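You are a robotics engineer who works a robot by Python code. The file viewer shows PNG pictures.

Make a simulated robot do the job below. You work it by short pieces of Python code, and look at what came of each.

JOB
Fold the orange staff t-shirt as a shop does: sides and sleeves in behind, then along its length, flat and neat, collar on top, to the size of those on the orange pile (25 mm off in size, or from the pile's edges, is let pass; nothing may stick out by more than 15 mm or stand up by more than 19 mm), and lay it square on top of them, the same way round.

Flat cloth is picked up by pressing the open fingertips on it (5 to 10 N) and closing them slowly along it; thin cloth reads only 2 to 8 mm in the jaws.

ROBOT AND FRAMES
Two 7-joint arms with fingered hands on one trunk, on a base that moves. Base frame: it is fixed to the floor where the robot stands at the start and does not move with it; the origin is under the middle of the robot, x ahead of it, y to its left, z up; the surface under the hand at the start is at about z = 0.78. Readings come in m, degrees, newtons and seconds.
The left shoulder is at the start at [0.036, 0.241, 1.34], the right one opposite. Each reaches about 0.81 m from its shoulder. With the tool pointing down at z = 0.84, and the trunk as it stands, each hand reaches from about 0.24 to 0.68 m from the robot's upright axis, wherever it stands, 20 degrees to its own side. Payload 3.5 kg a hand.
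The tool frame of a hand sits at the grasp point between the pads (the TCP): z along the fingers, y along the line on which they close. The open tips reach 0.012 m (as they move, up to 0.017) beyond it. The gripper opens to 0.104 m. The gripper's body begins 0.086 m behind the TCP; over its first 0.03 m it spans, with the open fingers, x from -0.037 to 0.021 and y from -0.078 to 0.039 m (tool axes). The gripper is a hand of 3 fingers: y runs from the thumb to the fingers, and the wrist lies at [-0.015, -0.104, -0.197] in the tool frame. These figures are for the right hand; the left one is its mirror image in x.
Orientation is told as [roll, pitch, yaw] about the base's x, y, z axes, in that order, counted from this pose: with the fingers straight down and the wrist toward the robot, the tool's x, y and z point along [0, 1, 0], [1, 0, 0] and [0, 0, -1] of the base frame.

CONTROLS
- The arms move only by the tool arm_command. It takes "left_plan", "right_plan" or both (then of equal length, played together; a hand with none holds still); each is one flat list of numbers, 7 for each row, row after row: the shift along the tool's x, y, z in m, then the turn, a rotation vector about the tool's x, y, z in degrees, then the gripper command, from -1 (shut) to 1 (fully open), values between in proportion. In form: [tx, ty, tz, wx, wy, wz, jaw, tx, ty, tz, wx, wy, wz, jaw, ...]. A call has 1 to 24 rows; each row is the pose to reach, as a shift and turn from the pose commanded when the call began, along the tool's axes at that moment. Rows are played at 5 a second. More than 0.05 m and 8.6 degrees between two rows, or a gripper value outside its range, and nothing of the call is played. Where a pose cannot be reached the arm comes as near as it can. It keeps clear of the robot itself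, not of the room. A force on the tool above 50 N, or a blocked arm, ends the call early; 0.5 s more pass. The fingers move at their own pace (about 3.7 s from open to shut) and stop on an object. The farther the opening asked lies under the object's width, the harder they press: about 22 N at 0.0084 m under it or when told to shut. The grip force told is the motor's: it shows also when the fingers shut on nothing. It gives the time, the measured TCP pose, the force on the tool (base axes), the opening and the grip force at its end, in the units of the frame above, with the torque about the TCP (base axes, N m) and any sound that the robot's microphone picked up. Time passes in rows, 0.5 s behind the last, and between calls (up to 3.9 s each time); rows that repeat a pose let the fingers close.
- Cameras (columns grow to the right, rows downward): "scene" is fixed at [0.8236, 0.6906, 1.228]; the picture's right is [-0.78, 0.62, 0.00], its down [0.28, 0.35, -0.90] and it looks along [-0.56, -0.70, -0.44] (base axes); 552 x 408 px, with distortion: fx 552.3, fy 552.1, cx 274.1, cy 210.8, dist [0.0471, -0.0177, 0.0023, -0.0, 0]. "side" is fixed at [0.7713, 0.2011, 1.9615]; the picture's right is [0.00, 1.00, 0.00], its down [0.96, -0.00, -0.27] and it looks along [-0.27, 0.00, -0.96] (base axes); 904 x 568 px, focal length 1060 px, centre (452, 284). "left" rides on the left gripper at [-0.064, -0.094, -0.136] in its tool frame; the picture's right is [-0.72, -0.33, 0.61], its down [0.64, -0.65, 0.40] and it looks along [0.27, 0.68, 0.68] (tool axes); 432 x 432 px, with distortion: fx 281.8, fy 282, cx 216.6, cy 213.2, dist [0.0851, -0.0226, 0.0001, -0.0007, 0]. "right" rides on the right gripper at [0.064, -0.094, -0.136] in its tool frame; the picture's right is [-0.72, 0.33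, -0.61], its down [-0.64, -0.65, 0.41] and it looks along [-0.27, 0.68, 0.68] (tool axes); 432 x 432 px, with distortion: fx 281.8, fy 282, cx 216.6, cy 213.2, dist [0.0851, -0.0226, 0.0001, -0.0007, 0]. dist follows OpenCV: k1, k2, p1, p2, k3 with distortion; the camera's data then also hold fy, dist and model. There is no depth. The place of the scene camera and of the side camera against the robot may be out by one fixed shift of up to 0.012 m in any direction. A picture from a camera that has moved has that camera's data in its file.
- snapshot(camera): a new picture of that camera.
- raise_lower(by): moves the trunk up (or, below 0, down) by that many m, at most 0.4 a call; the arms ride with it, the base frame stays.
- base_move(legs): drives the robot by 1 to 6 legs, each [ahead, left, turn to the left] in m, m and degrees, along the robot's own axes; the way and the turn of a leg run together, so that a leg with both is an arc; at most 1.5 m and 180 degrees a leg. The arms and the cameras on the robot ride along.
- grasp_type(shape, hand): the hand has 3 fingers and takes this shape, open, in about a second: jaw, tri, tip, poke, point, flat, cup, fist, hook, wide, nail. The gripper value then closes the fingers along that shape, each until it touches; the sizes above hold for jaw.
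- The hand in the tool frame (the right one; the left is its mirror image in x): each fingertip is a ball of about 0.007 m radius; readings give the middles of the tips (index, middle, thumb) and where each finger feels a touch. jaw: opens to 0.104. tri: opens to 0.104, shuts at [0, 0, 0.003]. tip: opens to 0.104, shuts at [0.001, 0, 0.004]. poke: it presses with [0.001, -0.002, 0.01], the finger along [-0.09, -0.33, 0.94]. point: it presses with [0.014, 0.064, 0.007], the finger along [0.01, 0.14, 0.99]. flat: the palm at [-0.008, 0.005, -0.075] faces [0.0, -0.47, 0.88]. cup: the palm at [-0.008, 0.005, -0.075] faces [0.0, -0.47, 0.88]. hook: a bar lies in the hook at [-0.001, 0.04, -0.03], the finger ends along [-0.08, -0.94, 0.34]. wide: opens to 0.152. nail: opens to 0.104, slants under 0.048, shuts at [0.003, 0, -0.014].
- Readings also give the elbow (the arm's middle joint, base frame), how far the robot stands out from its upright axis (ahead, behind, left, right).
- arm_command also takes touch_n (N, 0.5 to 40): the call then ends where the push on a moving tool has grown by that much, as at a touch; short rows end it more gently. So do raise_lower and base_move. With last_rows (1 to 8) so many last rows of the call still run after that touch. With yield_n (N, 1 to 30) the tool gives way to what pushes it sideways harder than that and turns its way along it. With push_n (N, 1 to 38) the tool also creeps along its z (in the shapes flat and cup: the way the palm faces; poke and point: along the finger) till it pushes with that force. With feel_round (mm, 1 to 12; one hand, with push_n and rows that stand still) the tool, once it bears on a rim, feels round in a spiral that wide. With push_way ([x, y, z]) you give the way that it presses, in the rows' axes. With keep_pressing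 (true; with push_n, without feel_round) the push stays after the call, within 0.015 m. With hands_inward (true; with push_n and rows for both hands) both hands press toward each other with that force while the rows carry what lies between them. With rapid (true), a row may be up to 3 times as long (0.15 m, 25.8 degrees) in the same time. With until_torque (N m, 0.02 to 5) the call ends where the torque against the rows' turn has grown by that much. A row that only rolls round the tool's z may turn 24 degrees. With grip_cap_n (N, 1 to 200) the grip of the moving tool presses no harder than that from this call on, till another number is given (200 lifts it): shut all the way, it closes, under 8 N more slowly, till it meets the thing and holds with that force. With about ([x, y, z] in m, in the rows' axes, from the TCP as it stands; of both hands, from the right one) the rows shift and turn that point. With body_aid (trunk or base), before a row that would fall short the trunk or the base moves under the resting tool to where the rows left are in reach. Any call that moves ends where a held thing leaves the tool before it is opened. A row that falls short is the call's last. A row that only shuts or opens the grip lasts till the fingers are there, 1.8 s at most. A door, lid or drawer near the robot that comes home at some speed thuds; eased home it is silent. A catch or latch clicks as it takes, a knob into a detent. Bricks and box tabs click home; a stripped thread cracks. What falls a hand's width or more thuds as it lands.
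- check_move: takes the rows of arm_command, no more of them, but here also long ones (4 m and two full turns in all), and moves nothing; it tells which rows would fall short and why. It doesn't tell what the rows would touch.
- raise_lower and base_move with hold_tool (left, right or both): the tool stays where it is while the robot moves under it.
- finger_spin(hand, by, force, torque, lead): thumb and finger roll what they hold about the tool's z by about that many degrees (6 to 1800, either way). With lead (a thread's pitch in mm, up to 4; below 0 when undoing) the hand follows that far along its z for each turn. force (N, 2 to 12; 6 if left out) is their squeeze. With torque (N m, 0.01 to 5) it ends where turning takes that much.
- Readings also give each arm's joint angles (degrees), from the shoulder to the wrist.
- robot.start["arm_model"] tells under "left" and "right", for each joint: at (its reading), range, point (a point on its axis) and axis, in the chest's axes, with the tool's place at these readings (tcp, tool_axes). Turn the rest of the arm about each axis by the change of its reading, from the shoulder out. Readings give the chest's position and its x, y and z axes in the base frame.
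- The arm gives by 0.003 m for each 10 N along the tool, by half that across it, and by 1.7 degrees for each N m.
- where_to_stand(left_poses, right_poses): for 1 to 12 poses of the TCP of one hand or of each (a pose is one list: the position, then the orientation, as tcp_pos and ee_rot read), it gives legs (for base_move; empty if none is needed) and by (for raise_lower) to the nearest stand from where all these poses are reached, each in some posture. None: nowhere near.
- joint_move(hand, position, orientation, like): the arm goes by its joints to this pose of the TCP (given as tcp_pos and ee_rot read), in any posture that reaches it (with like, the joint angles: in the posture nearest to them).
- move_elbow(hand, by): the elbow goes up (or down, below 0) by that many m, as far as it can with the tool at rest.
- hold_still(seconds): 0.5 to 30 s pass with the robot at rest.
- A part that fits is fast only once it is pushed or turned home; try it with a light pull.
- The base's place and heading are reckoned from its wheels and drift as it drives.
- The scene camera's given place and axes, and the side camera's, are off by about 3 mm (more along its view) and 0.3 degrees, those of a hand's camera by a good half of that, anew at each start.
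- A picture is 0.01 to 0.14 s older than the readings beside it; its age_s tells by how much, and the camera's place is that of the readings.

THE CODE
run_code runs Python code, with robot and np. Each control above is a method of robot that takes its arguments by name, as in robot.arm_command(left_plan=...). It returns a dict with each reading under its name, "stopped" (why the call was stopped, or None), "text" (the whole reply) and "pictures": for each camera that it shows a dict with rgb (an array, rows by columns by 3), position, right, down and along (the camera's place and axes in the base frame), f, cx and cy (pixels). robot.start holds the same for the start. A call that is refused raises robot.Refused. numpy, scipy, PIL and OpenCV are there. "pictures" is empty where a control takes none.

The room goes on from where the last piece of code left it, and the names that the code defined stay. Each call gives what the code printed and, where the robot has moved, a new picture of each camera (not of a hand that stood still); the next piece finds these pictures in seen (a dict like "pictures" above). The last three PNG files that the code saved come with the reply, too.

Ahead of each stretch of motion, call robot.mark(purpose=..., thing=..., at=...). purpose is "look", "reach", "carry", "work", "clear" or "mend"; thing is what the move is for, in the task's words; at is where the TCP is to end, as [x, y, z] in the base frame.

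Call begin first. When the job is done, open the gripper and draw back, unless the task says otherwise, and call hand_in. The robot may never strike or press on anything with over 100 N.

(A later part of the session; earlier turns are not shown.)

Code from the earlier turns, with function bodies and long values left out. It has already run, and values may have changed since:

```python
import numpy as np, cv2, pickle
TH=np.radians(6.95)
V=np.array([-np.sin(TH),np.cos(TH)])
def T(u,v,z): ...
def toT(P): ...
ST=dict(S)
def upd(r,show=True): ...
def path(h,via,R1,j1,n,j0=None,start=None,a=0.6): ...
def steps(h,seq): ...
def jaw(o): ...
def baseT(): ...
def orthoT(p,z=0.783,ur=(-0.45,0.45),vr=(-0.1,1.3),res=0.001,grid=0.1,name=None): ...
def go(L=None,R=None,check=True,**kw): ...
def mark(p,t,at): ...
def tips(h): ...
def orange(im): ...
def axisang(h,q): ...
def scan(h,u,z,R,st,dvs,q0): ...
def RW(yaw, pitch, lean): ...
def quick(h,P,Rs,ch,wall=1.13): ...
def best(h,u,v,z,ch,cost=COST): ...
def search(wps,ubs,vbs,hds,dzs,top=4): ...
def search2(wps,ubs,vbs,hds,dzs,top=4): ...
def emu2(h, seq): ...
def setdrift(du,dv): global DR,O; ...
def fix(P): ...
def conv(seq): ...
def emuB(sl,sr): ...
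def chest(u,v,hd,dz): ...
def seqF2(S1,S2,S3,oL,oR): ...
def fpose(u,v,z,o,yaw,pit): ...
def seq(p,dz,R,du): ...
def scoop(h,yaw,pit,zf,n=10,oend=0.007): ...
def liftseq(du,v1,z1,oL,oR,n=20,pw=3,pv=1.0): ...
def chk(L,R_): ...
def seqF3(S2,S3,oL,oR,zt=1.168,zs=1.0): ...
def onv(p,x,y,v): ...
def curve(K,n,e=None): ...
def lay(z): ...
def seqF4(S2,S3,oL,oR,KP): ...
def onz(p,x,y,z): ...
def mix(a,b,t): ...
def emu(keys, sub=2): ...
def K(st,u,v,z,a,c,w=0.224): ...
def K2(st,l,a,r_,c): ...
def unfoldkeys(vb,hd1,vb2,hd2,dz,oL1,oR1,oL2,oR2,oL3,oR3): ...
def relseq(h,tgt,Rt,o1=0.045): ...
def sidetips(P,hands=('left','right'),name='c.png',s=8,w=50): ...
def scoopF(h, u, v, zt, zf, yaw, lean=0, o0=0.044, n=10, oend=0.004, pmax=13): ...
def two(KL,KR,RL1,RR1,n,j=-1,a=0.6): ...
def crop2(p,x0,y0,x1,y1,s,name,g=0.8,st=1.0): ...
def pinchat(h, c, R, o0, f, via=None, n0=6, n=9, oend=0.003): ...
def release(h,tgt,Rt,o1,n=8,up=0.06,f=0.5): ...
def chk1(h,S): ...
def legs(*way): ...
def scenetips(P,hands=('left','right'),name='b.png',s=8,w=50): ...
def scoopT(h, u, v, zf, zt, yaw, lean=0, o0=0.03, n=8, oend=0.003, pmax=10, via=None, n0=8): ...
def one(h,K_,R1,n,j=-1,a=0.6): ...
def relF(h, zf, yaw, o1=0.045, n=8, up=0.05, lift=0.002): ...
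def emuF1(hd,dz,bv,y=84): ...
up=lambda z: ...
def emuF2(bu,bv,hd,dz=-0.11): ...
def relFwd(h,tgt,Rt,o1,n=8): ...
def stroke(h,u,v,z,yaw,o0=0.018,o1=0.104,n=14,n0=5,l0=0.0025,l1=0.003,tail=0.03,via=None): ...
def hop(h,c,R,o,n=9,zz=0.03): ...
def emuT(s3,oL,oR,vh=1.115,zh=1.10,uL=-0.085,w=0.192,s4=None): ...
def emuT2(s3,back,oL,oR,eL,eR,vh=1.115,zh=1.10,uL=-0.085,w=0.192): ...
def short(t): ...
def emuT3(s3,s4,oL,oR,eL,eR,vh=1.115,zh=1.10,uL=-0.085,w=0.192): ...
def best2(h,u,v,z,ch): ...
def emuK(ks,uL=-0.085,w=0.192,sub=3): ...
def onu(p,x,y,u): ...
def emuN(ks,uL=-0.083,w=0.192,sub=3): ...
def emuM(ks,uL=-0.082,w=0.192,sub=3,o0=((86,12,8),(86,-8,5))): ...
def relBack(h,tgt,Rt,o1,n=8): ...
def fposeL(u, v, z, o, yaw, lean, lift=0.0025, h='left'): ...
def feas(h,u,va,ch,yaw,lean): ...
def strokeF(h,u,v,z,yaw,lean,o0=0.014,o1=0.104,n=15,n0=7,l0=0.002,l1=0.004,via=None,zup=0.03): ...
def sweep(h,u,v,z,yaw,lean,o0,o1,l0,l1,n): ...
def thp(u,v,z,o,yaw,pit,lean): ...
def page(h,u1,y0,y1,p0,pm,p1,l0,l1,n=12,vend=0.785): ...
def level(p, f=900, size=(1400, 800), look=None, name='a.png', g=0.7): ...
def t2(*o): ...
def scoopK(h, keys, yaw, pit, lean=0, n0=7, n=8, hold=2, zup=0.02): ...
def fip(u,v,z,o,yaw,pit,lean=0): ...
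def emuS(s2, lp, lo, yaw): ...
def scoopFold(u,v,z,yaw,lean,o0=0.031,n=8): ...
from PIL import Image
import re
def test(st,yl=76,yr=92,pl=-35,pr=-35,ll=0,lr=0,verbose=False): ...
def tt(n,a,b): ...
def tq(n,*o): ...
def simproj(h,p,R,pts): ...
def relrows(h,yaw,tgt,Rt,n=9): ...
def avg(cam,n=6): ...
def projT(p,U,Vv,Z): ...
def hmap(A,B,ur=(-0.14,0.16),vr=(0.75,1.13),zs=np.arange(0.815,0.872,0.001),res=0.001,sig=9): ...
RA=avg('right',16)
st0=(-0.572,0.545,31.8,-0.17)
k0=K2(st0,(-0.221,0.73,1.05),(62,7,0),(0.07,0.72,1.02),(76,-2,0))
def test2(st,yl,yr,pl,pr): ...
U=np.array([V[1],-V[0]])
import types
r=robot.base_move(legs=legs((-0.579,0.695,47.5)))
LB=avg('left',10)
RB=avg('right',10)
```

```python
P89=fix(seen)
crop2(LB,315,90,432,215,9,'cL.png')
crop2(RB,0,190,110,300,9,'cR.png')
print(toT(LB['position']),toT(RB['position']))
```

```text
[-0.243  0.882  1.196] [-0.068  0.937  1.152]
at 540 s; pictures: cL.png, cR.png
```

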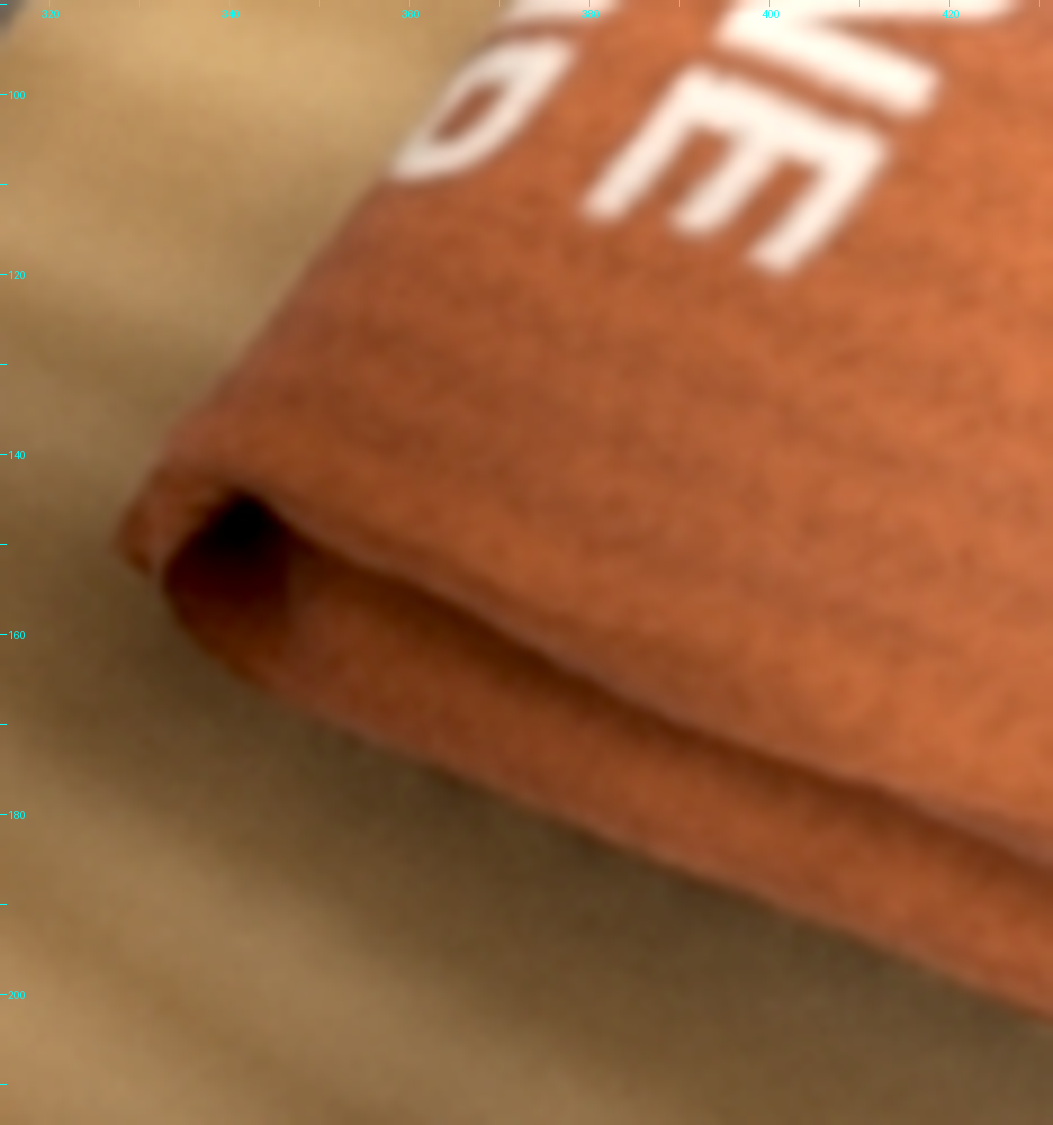

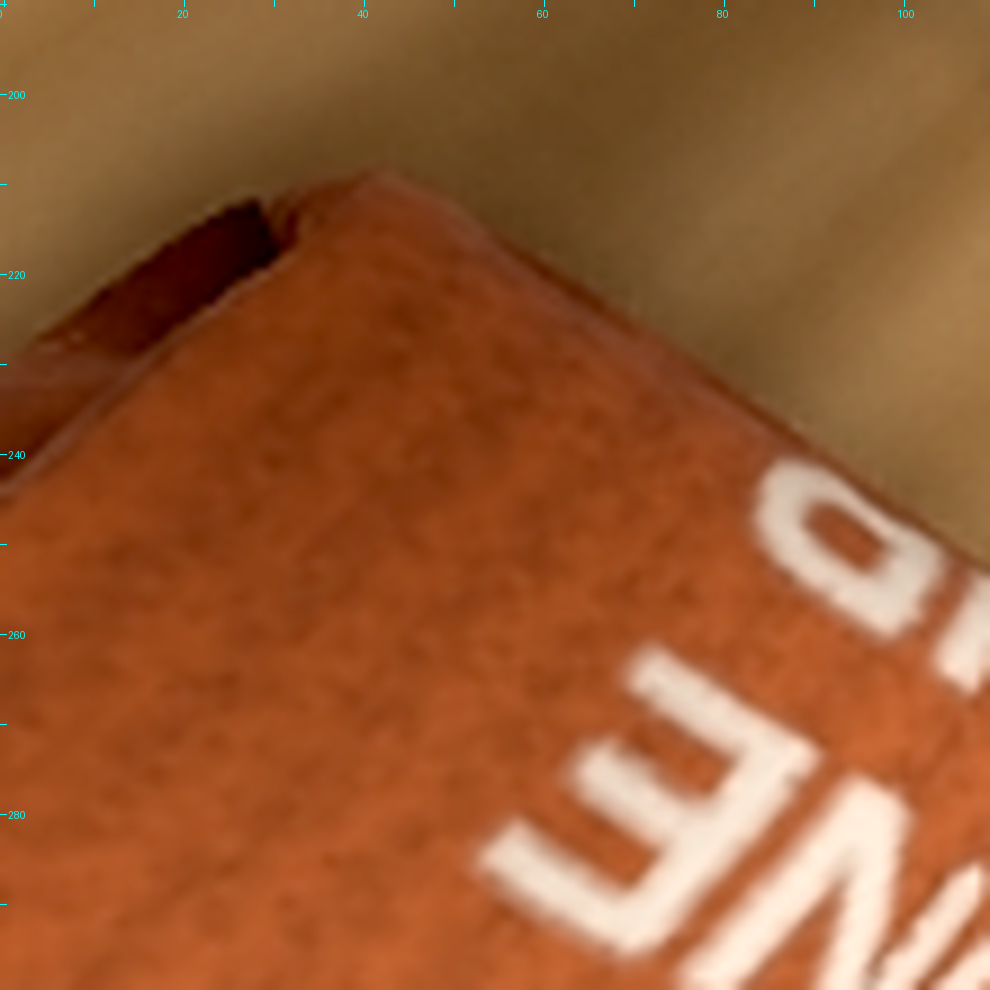

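```python
TL=(-0.098,1.075,0.895); TR=(0.112,1.078,0.895)
SL=path('left',[T(*TL)],RW(30,0,0),jaw(0.022),12,j0=jaw(0.049))
SR=path('right',[T(*TR)],RW(50,-5,0),jaw(0.018),12,j0=jaw(0.049))
dn=lambda S,d:[(S[-1][0]+np.array([0,0,-d*k/2]),S[-1][1],S[-1][2]) for k in (1,2)]
print(steps('left',SL),steps('right',SR),chk(SL+dn(SL,0.062),SR+dn(SR,0.062)))
```

```text
(np.float64(0.03), np.float64(5.3)) (np.float64(0.02), np.float64(4.6)) every row is in reach
at 540 s; pictures: scene, side
```

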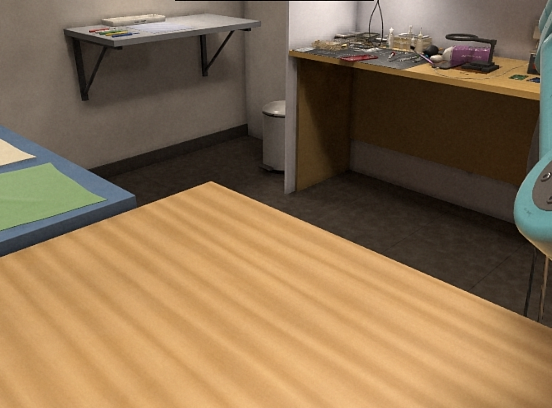

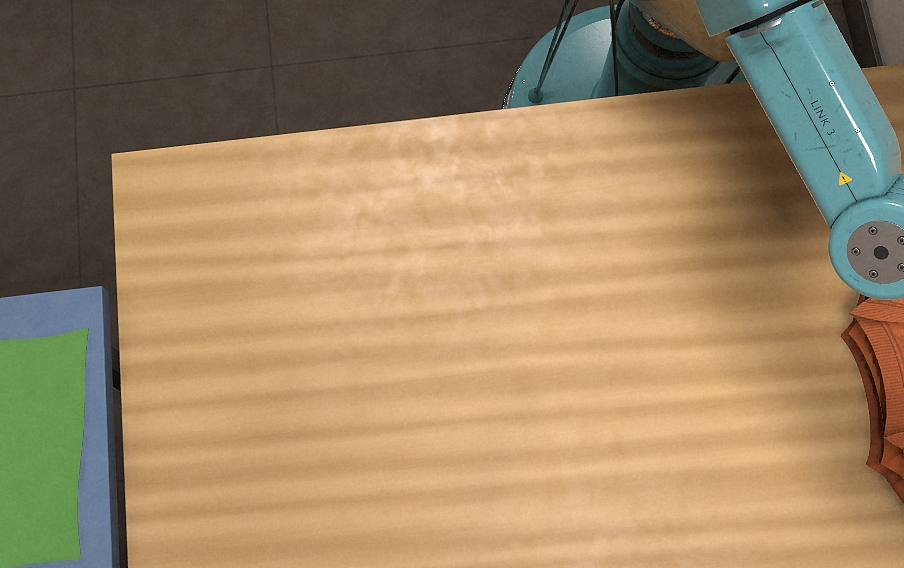

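```python
mark('reach','fold corners of the orange t-shirt',T(*TR))
r=go(L=SL,R=SR)
print(r['stopped'],toT(ST['left_elbow']))
LC=avg('left',10); RC=avg('right',10)
crop2(LC,170,0,432,432,3,'cL.png'); crop2(RC,0,100,260,432,3,'cR.png')
```

```text
t 543.4 stopped None
  left T [-0.097  1.074  0.895] rot [0.0, 0.2, 36.9] F [-0.8, 0.1, -0.1] open 0.0217 gf 0.0
  right T [0.113 1.078 0.895] rot [0.0, -5.2, 57.1] F [-0.5, -0.3, -0.3] open 0.018 gf 0.0
None [-0.466  1.095  1.128]
at 543 s; pictures: scene, right, left, side, cL.png, cR.png
```

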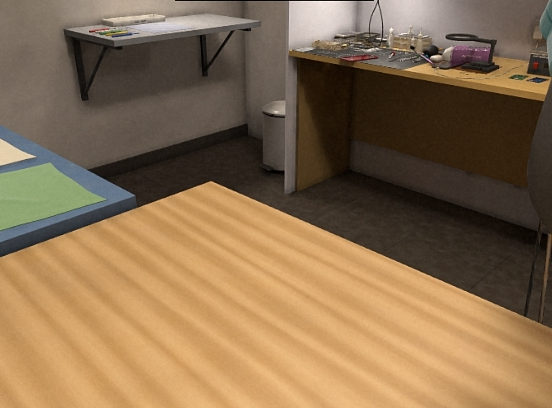

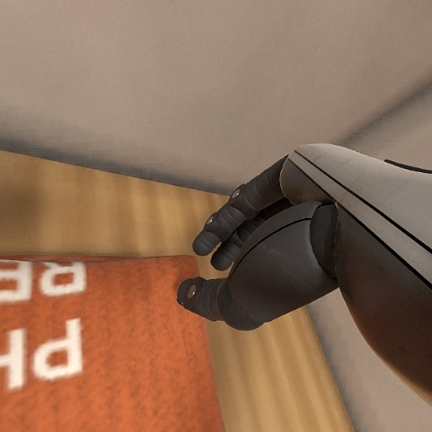

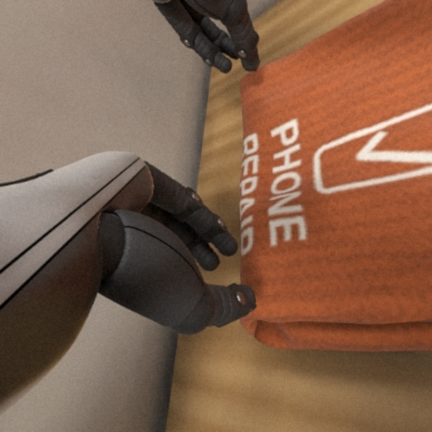

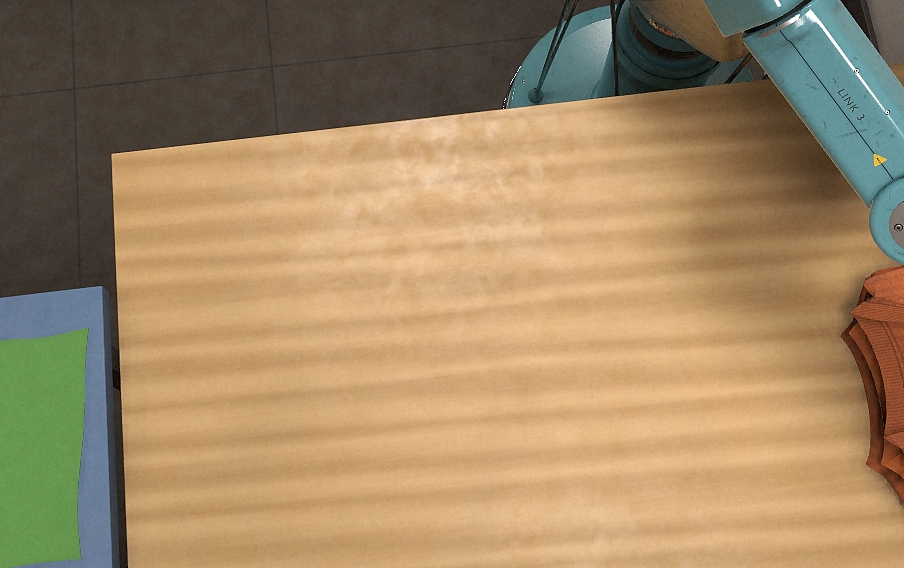

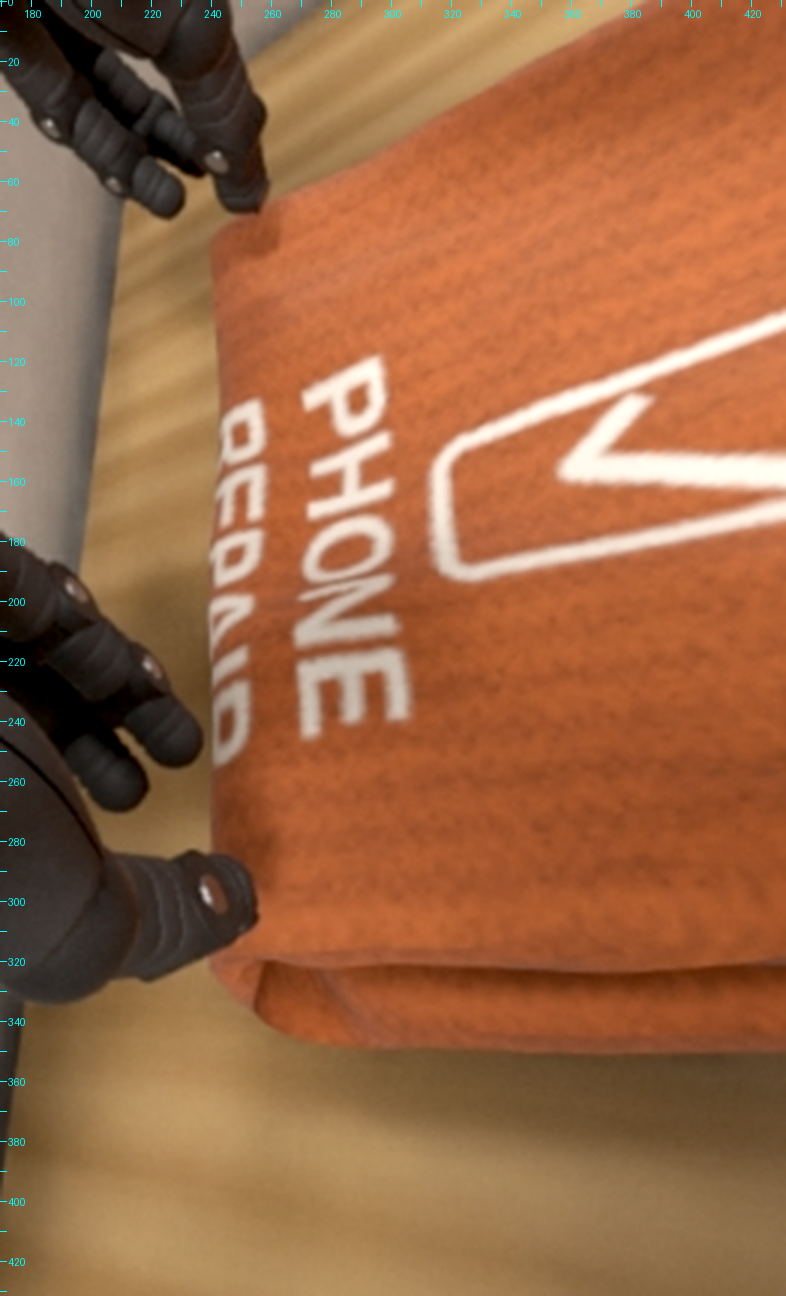

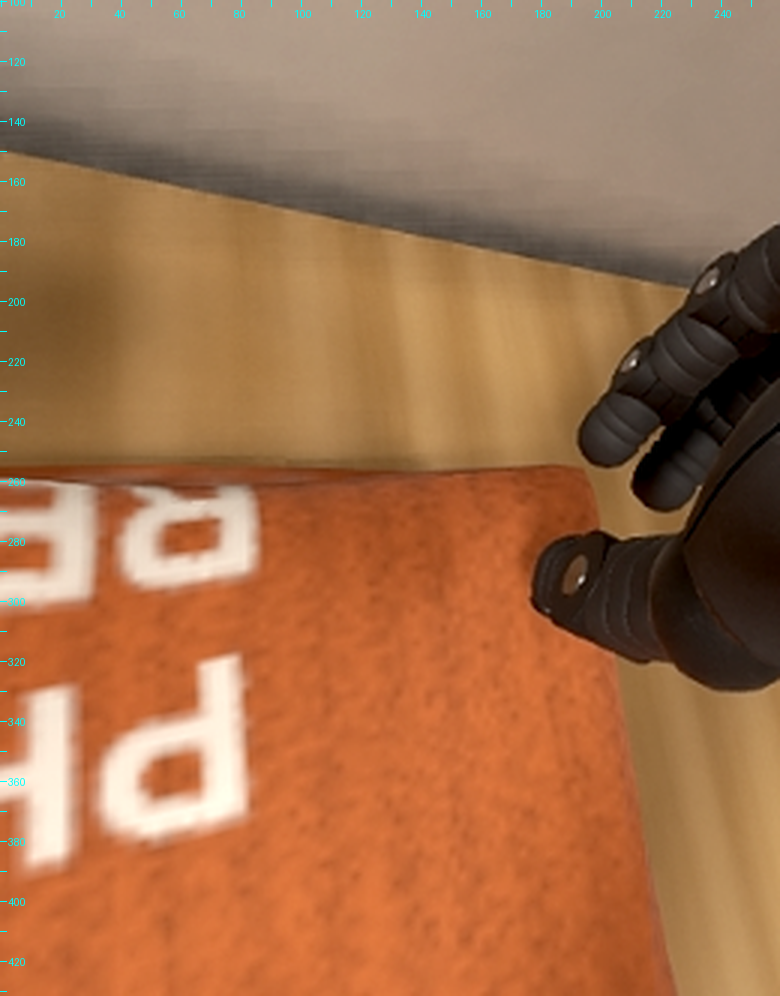

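```python
def showH(A,B,ur,vr,step=10,sig=6,thr=0.45):
    Ug,Vg,Hh,Qq=hmap(A,B,ur=ur,vr=vr,sig=sig)
    print('       '+' '.join('%5.2f'%v for v in Vg[0,step::step]))
    for i in range(step,Ug.shape[0],step):
        print('%6.3f '%Ug[i,0]+' '.join(('%5.0f'%(Hh[i,j]*1000) if Qq[i,j]>thr else '    .') for j in range(step,Ug.shape[1],step)))
showH(LC,RB,(-0.135,0.155),(0.98,1.115))
print()
showH(RC,RA,(0.03,0.16),(1.0,1.115))
print()
showH(RC,LC,(0.03,0.16),(1.0,1.115))
tq('far corner',(RC,194,256),(LC,240,78))
print([toT(t) for t in tips('left')],[toT(t) for t in tips('right')])
```

```text
0.99  1.00  1.01  1.02  1.03  1.04  1.05  1.06  1.07  1.08  1.09  1.10  1.11
-0.125     .     .     .     .     .     .     .     .   864     .     .     .     .
-0.115     .     .     .     .     .     .     .     .   864     .     .     .     .
-0.105     .     .     .     .     .     .     .     .     .     .     .     .     .
-0.095     .     .     .     .     .     .     .     .     .   825     .     .   870
-0.085     .     .     .     .     .     .     .     .   825   823     .     .   869
-0.075     .     .     .     .     .     .     .     .     .   820     .     .     .
-0.065     .     .     .     .     .     .     .     .     .   858     .     .     .
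-0.055     .   868   868     .     .     .     .   872   872     .     .     .     .
-0.045   845   846   868     .     .   868   848   849     .   853   852   851     .
-0.035   843   844   844   844     .     .   848   850     .   852   851   864   850
-0.025   842   843   844   844     .     .     .     .     .     .   850   864   851
-0.015   838     .     .     .     .     .   842     .     .     .   847   847   870
-0.005   837     .   861     .     .     .     .   838   863   848   847     .     .
 0.005     .     .   840     .     .   862   835   836   861     .   844   844     .
 0.015   839   839   839   839     .     .   836   837   838     .     .     .   845
 0.025   839   840   839   839     .     .   838   838   837     .     .   847   849
 0.035   818     .   859   859   840     .   838   837   838     .   845   845   847
 0.045   859   859   859   859     .     .     .     .     .     .     .   858   872
 0.055   859   859   860   862     .     .   845   845     .     .     .     .   871
 0.065   859   859   860   862   863     .     .     .     .     .     .     .     .
 0.075   859   860     .   862     .     .     .     .     .   871     .     .   871
 0.085     .   864   864   844   845     .     .     .     .     .     .     .   820
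 0.095   843     .     .     .   846     .     .     .     .     .     .   833   870
 0.105     .     .     .     .   826   827     .     .     .     .     .     .     .
 0.115     .     .     .     .   872   872     .   851     .     .     .     .     .
 0.125     .     .     .     .     .   856   858   832     .     .     .     .     .
 0.135     .     .     .     .     .   856   857   858     .     .     .     .     .
 0.145     .     .   848   854   854   855   855   856     .     .     .   815   837
 0.155     .     .   853   853   853   853   854   854   829     .   839   845     .

        1.01  1.02  1.03  1.04  1.05  1.06  1.07  1.08  1.09  1.10  1.11
 0.040     .     .     .     .     .   837     .     .     .     .     .
 0.050     .     .     .     .     .     .     .     .     .   842   841
 0.060     .     .     .     .     .     .     .     .     .     .   841
 0.070     .     .     .     .     .     .     .     .     .     .     .
 0.080     .     .     .     .     .     .     .     .     .     .     .
 0.090     .     .     .     .     .     .     .     .     .     .     .
 0.100     .     .     .     .     .     .     .     .     .     .     .
 0.110     .     .     .     .     .     .     .     .     .     .     .
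 0.120     .     .     .     .     .     .     .     .     .     .     .
 0.130     .     .     .     .     .     .     .     .     .   824   816
 0.140   858   856     .     .     .     .     .   821     .     .     .
 0.150   853   852   860     .     .     .     .   821     .     .     .

        1.01  1.02  1.03  1.04  1.05  1.06  1.07  1.08  1.09  1.10  1.11
 0.040     .     .     .     .     .     .     .   843   844   843     .
 0.050     .     .     .   845   843   843     .   847   846   844     .
 0.060     .     .     .     .   844   843     .   845   845   844     .
 0.070     .     .     .     .     .     .     .     .     .     .     .
 0.080     .     .     .     .     .     .     .     .     .     .   834
 0.090     .     .     .     .     .     .     .     .     .     .   833
 0.100     .     .     .     .     .     .     .     .     .     .   830
 0.110     .     .     .     .     .     .     .     .     .     .     .
 0.120     .     .     .     .     .     .     .     .     .   856   853
 0.130   870   870   870   870     .     .     .     .     .     .     .
 0.140   870   870   870   870     .     .     .     .     .     .     .
 0.150   872   872   872     .     .     .     .     .     .     .     .
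far corner (array([0.137, 1.101, 0.857]), array([0.001, 0.001]))
[array([-0.079,  1.078,  0.892]), array([-0.087,  1.093,  0.892]), array([-0.113,  1.064,  0.892])] [array([0.118, 1.094, 0.892]), array([0.131, 1.083, 0.893]), array([0.102, 1.065, 0.89 ])]
at 543 s; pictures: none, as the robot has not moved
```

```python
RL=RW(30,0,0); RR=RW(50,-5,0)
jl,jr=jaw(0.022),jaw(0.018)
zs_=[0.885,0.872,0.861,0.852,0.846,0.842]
SL=[(T(-0.098-0.002*min(1,(i+1)/2),1.075-0.003*min(1,(i+1)/2),z),RL,jl) for i,z in enumerate(zs_)]
SR=[(T(0.112,1.078-0.004*min(1,(i+1)/2),z),RR,jr) for i,z in enumerate(zs_)]
mark('work','fold corners of the orange t-shirt, pressed flat',SR[-1][0])
r=go(L=SL,R=SR)
if not r['stopped']:
    r=go(L=[SL[-1]]*6,R=[SR[-1]]*6,push_n=7)
print([toT(t) for t in tips('left')],[toT(t) for t in tips('right')],toT(ST['left_elbow']))
```

```text
t 545.1 stopped None
  left T [-0.101  1.072  0.843] rot [0.2, -0.4, 36.9] F [0.3, 0.2, 2.0] open 0.0214 gf 0.0
  right T [0.111 1.074 0.843] rot [0.1, -4.7, 57.1] F [-0.1, -0.4, 1.0] open 0.018 gf 0.1
t 546.8 stopped None
  left T [-0.1    1.071  0.839] rot [-0.1, 0.1, 36.9] F [0.5, 1.2, 4.7] open 0.0214 gf 4.2
  right T [0.112 1.075 0.839] rot [0.1, -5.3, 56.6] F [-2.4, -1.0, 5.8] open 0.0189 gf 0.0
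[array([-0.085,  1.073,  0.836]), array([-0.091,  1.09 ,  0.836]), array([-0.111,  1.065,  0.838])] [array([0.117, 1.091, 0.837]), array([0.132, 1.08 , 0.837]), array([0.101, 1.062, 0.835])] [-0.468  1.081  1.089]
at 547 s; pictures: scene, right, left, side
```

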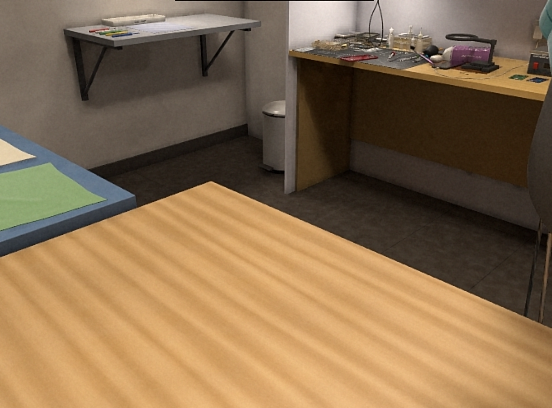

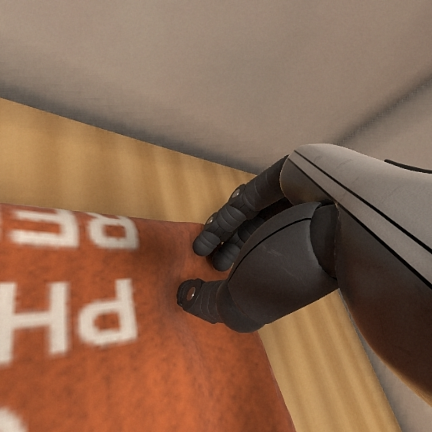

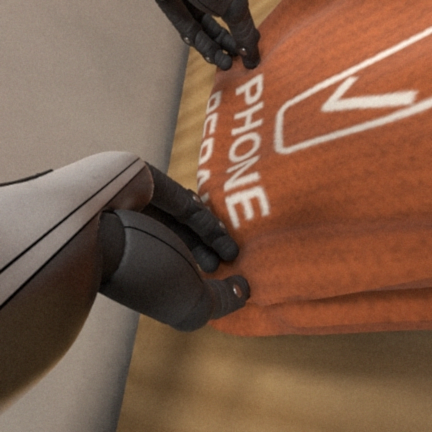

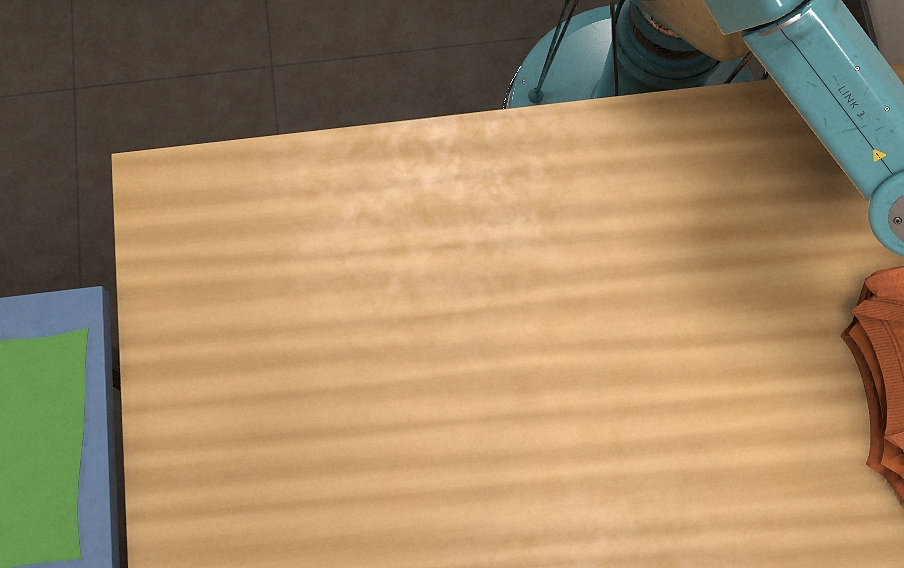

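```python
P90=fix(seen)
zs_=[0.843,0.85,0.86,0.873,0.886,0.895]
SL=[(T(-0.100+0.002*i/5,1.072+0.003*i/5,z),RL,jl) for i,z in enumerate(zs_)]
SR=[(T(0.112,1.075+0.003*i/5,z),RR,jr) for i,z in enumerate(zs_)]
mark('clear','fold corners of the orange t-shirt',SR[-1][0])
r=go(L=SL,R=SR)
LD=avg('left',10); RD=avg('right',10)
im=np.hstack([LC['rgb'][40:370,200:432],LD['rgb'][40:370,200:432]]); Image.fromarray(im).resize((im.shape[1]*3,im.shape[0]*3),Image.LANCZOS).save('cmpL.png')
im=np.hstack([RC['rgb'][200:432,0:250],RD['rgb'][200:432,0:250]]); Image.fromarray(im).resize((im.shape[1]*3,im.shape[0]*3),Image.LANCZOS).save('cmpR.png')
```

```text
t 548.3 stopped stopped in row 6 (left hand): the held thing left the tool; the commanded pose is now the measured one
  left T [-0.098  1.075  0.884] rot [-0.1, 0.3, 36.9] F [-0.6, 0.3, -0.2] open 0.0201 gf 0.1
  right T [0.113 1.078 0.883] rot [-0.4, -4.8, 57.2] F [-0.4, 0.0, -1.1] open 0.0195 gf 0.1
at 548 s; pictures: scene, right, left, side, cmpL.png, cmpR.png
```

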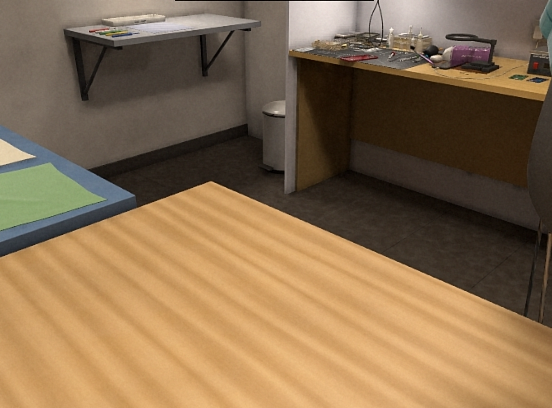

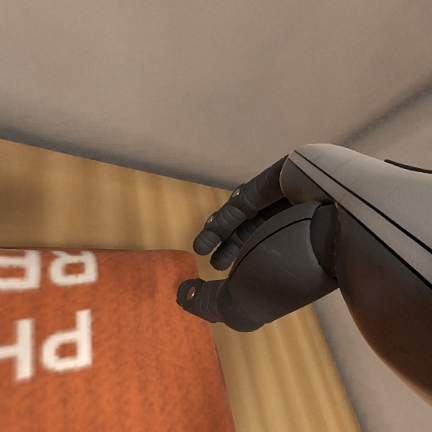

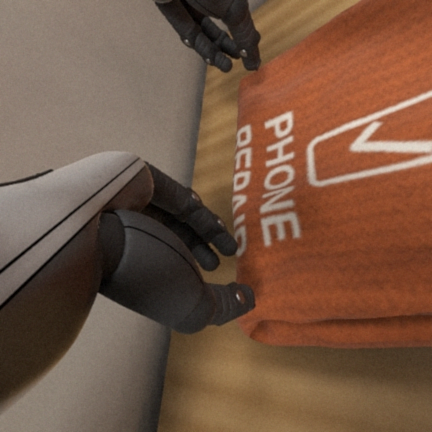

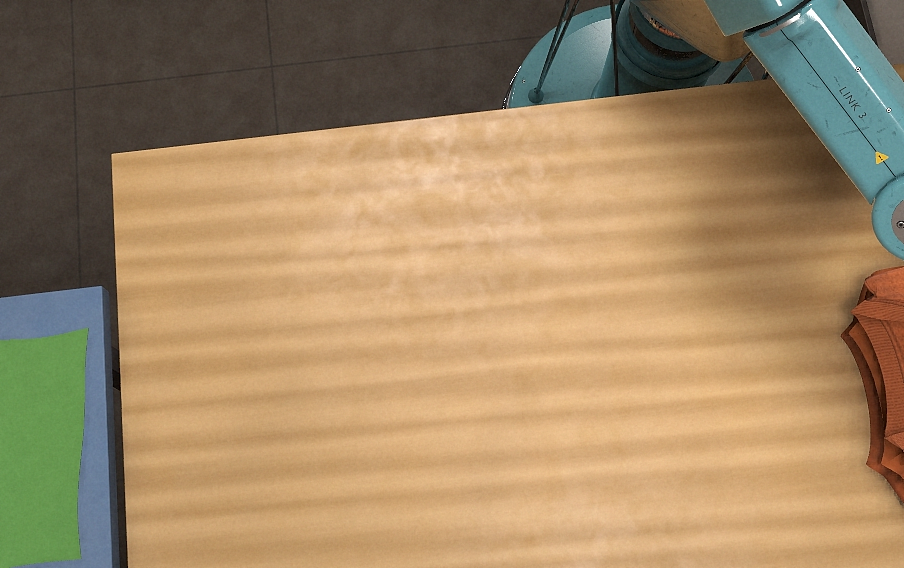

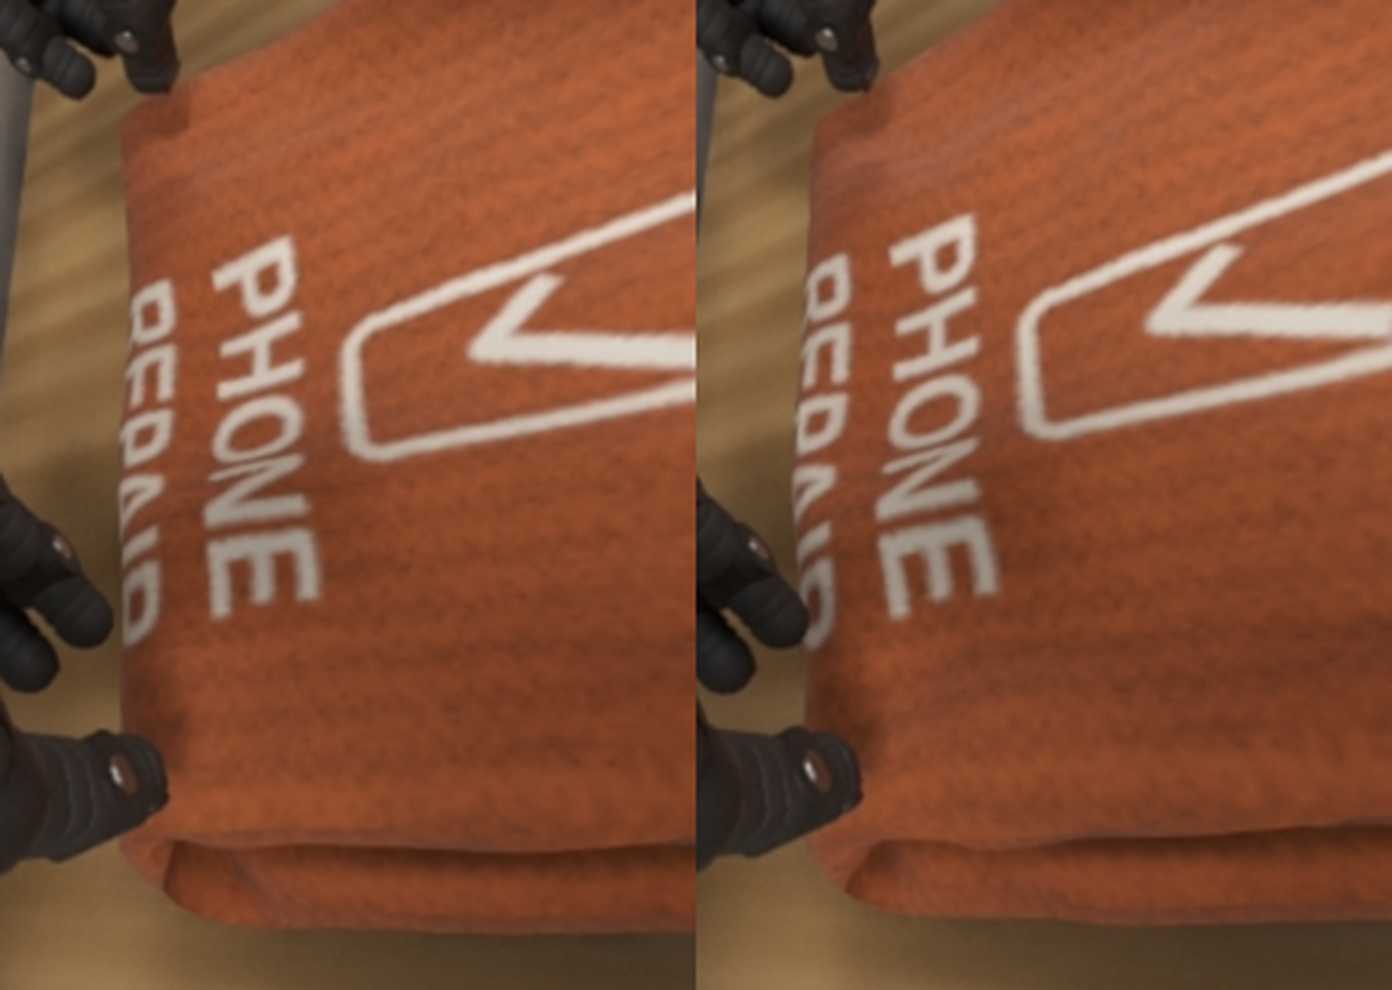

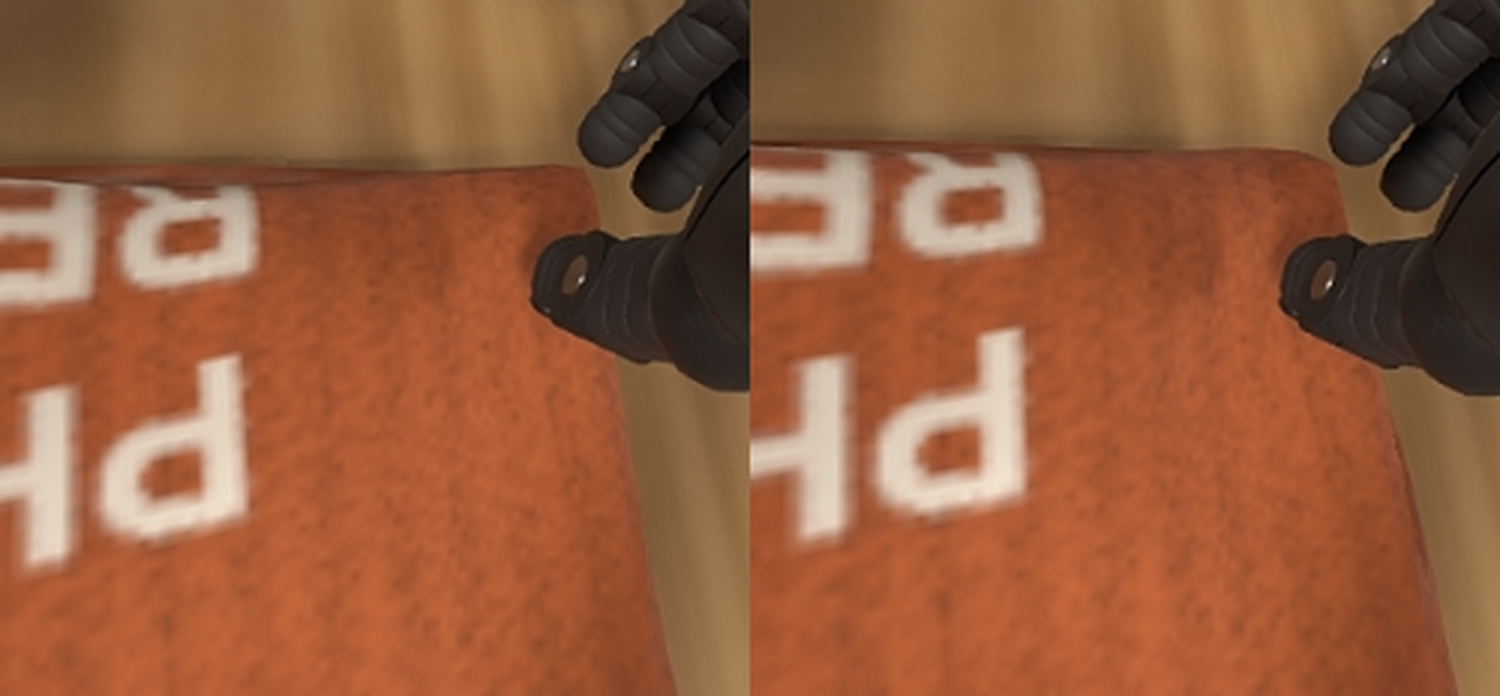

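```python
tq('far corner before',(RC,194,256),(LC,240,78))
crop2(LD,220,50,320,130,9,'c1.png'); crop2(RD,140,220,240,310,9,'c2.png')
tq('far corner after',(RD,193,252),(LD,240,79))
showH(RD,LD,(0.03,0.16),(1.0,1.115),thr=0.35)
showH(RD,P90['right'],(0.03,0.16),(1.0,1.115),thr=0.5)
orthoT(LD,0.845,ur=(-0.2,0.22),vr=(0.85,1.25),res=0.0004,grid=0.05,name='oL.png')
```

```text
far corner before (array([0.137, 1.101, 0.857]), array([0.001, 0.001]))
far corner after (array([0.14 , 1.105, 0.842]), array([0., 0.]))
        1.01  1.02  1.03  1.04  1.05  1.06  1.07  1.08  1.09  1.10  1.11
 0.040     .     .     .     .   838   836     .   844   844   843   843
 0.050     .     .     .   841   841   840   840   847   845   844   843
 0.060     .     .     .   840   841   841   842   845   845   843   843
 0.070     .     .     .     .     .     .     .     .   845   872   872
 0.080     .     .     .     .     .     .     .     .     .     .   872
 0.090     .     .     .     .     .     .   868     .     .     .     .
 0.100     .   816     .     .     .     .     .   841   843   830   840
 0.110     .     .     .     .     .     .     .   839     .   842   840
 0.120     .     .     .     .     .     .     .     .     .   842   870
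 0.130     .     .   867     .     .     .     .     .     .   841   869
 0.140   865   866   866     .     .     .     .     .     .   840   844
 0.150   866   869   870     .     .     .     .     .   872   869   867
        1.01  1.02  1.03  1.04  1.05  1.06  1.07  1.08  1.09  1.10  1.11
 0.040     .   840   845   849   848   848   850     .     .     .     .
 0.050     .     .   845   852   852   850   849   849   847     .     .
 0.060     .     .     .   849   850   850   845     .     .     .     .
 0.070     .     .     .     .     .     .     .     .     .     .     .
 0.080     .     .     .     .     .     .     .     .     .     .     .
 0.090     .     .     .     .     .     .     .     .     .     .     .
 0.100     .     .     .     .     .     .     .     .     .     .     .
 0.110   828     .     .     .     .     .     .     .     .     .   829
 0.120     .     .     .     .     .     .     .     .     .     .     .
 0.130     .     .     .     .     .     .     .     .     .     .     .
 0.140   866   866   867     .     .     .     .     .     .     .     .
 0.150   865   865   865   866     .     .     .     .     .     .     .
at 548 s; pictures: c1.png, c2.png, oL.png
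```

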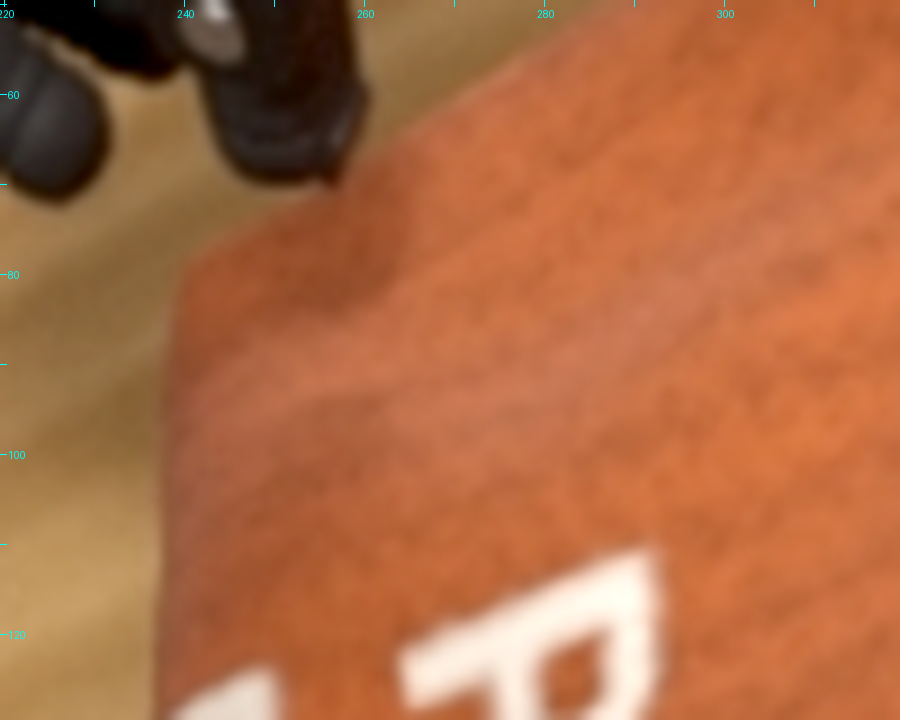

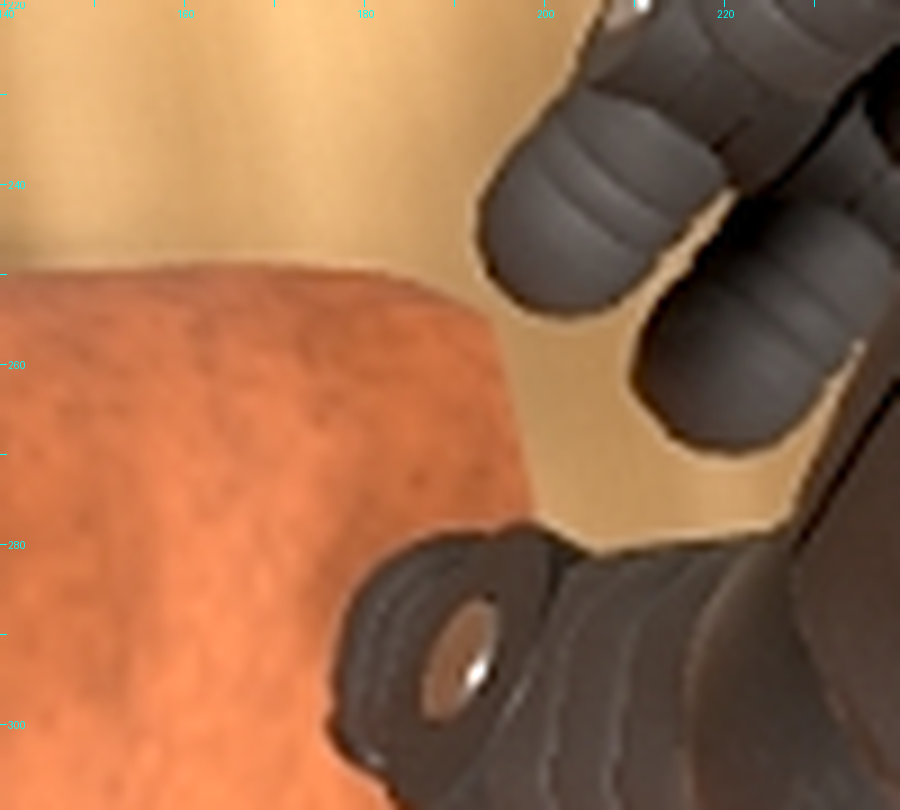

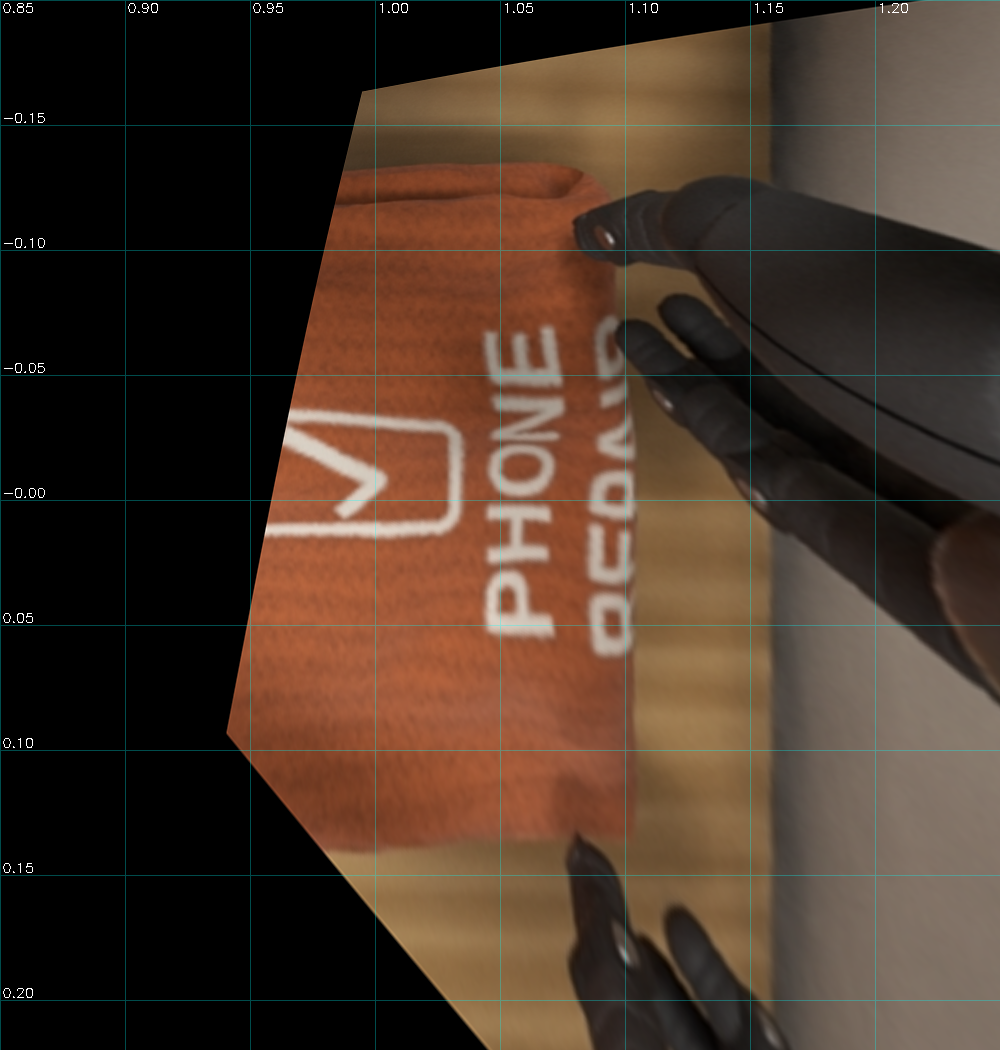

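```python
orthoT(LC,0.85,ur=(-0.17,0.18),vr=(0.92,1.14),res=0.0003,grid=0.02,name='o1.png')
orthoT(LD,0.85,ur=(-0.17,0.18),vr=(0.92,1.14),res=0.0003,grid=0.02,name='o2.png')
A1=np.array(Image.open('o1.png').convert('RGB'));A2=np.array(Image.open('o2.png').convert('RGB'))
Image.fromarray(np.hstack([A1,A2])).save('o12.png')
orthoT(RD,0.845,ur=(0.0,0.18),vr=(0.98,1.14),res=0.0002,grid=0.02,name='o3.png')
print(toT(LD['position']),toT(RD['position']))
```

```text
[-0.147  0.973  1.02 ] [-0.005  1.038  1.01 ]
at 548 s; pictures: o2.png, o12.png, o3.png
```

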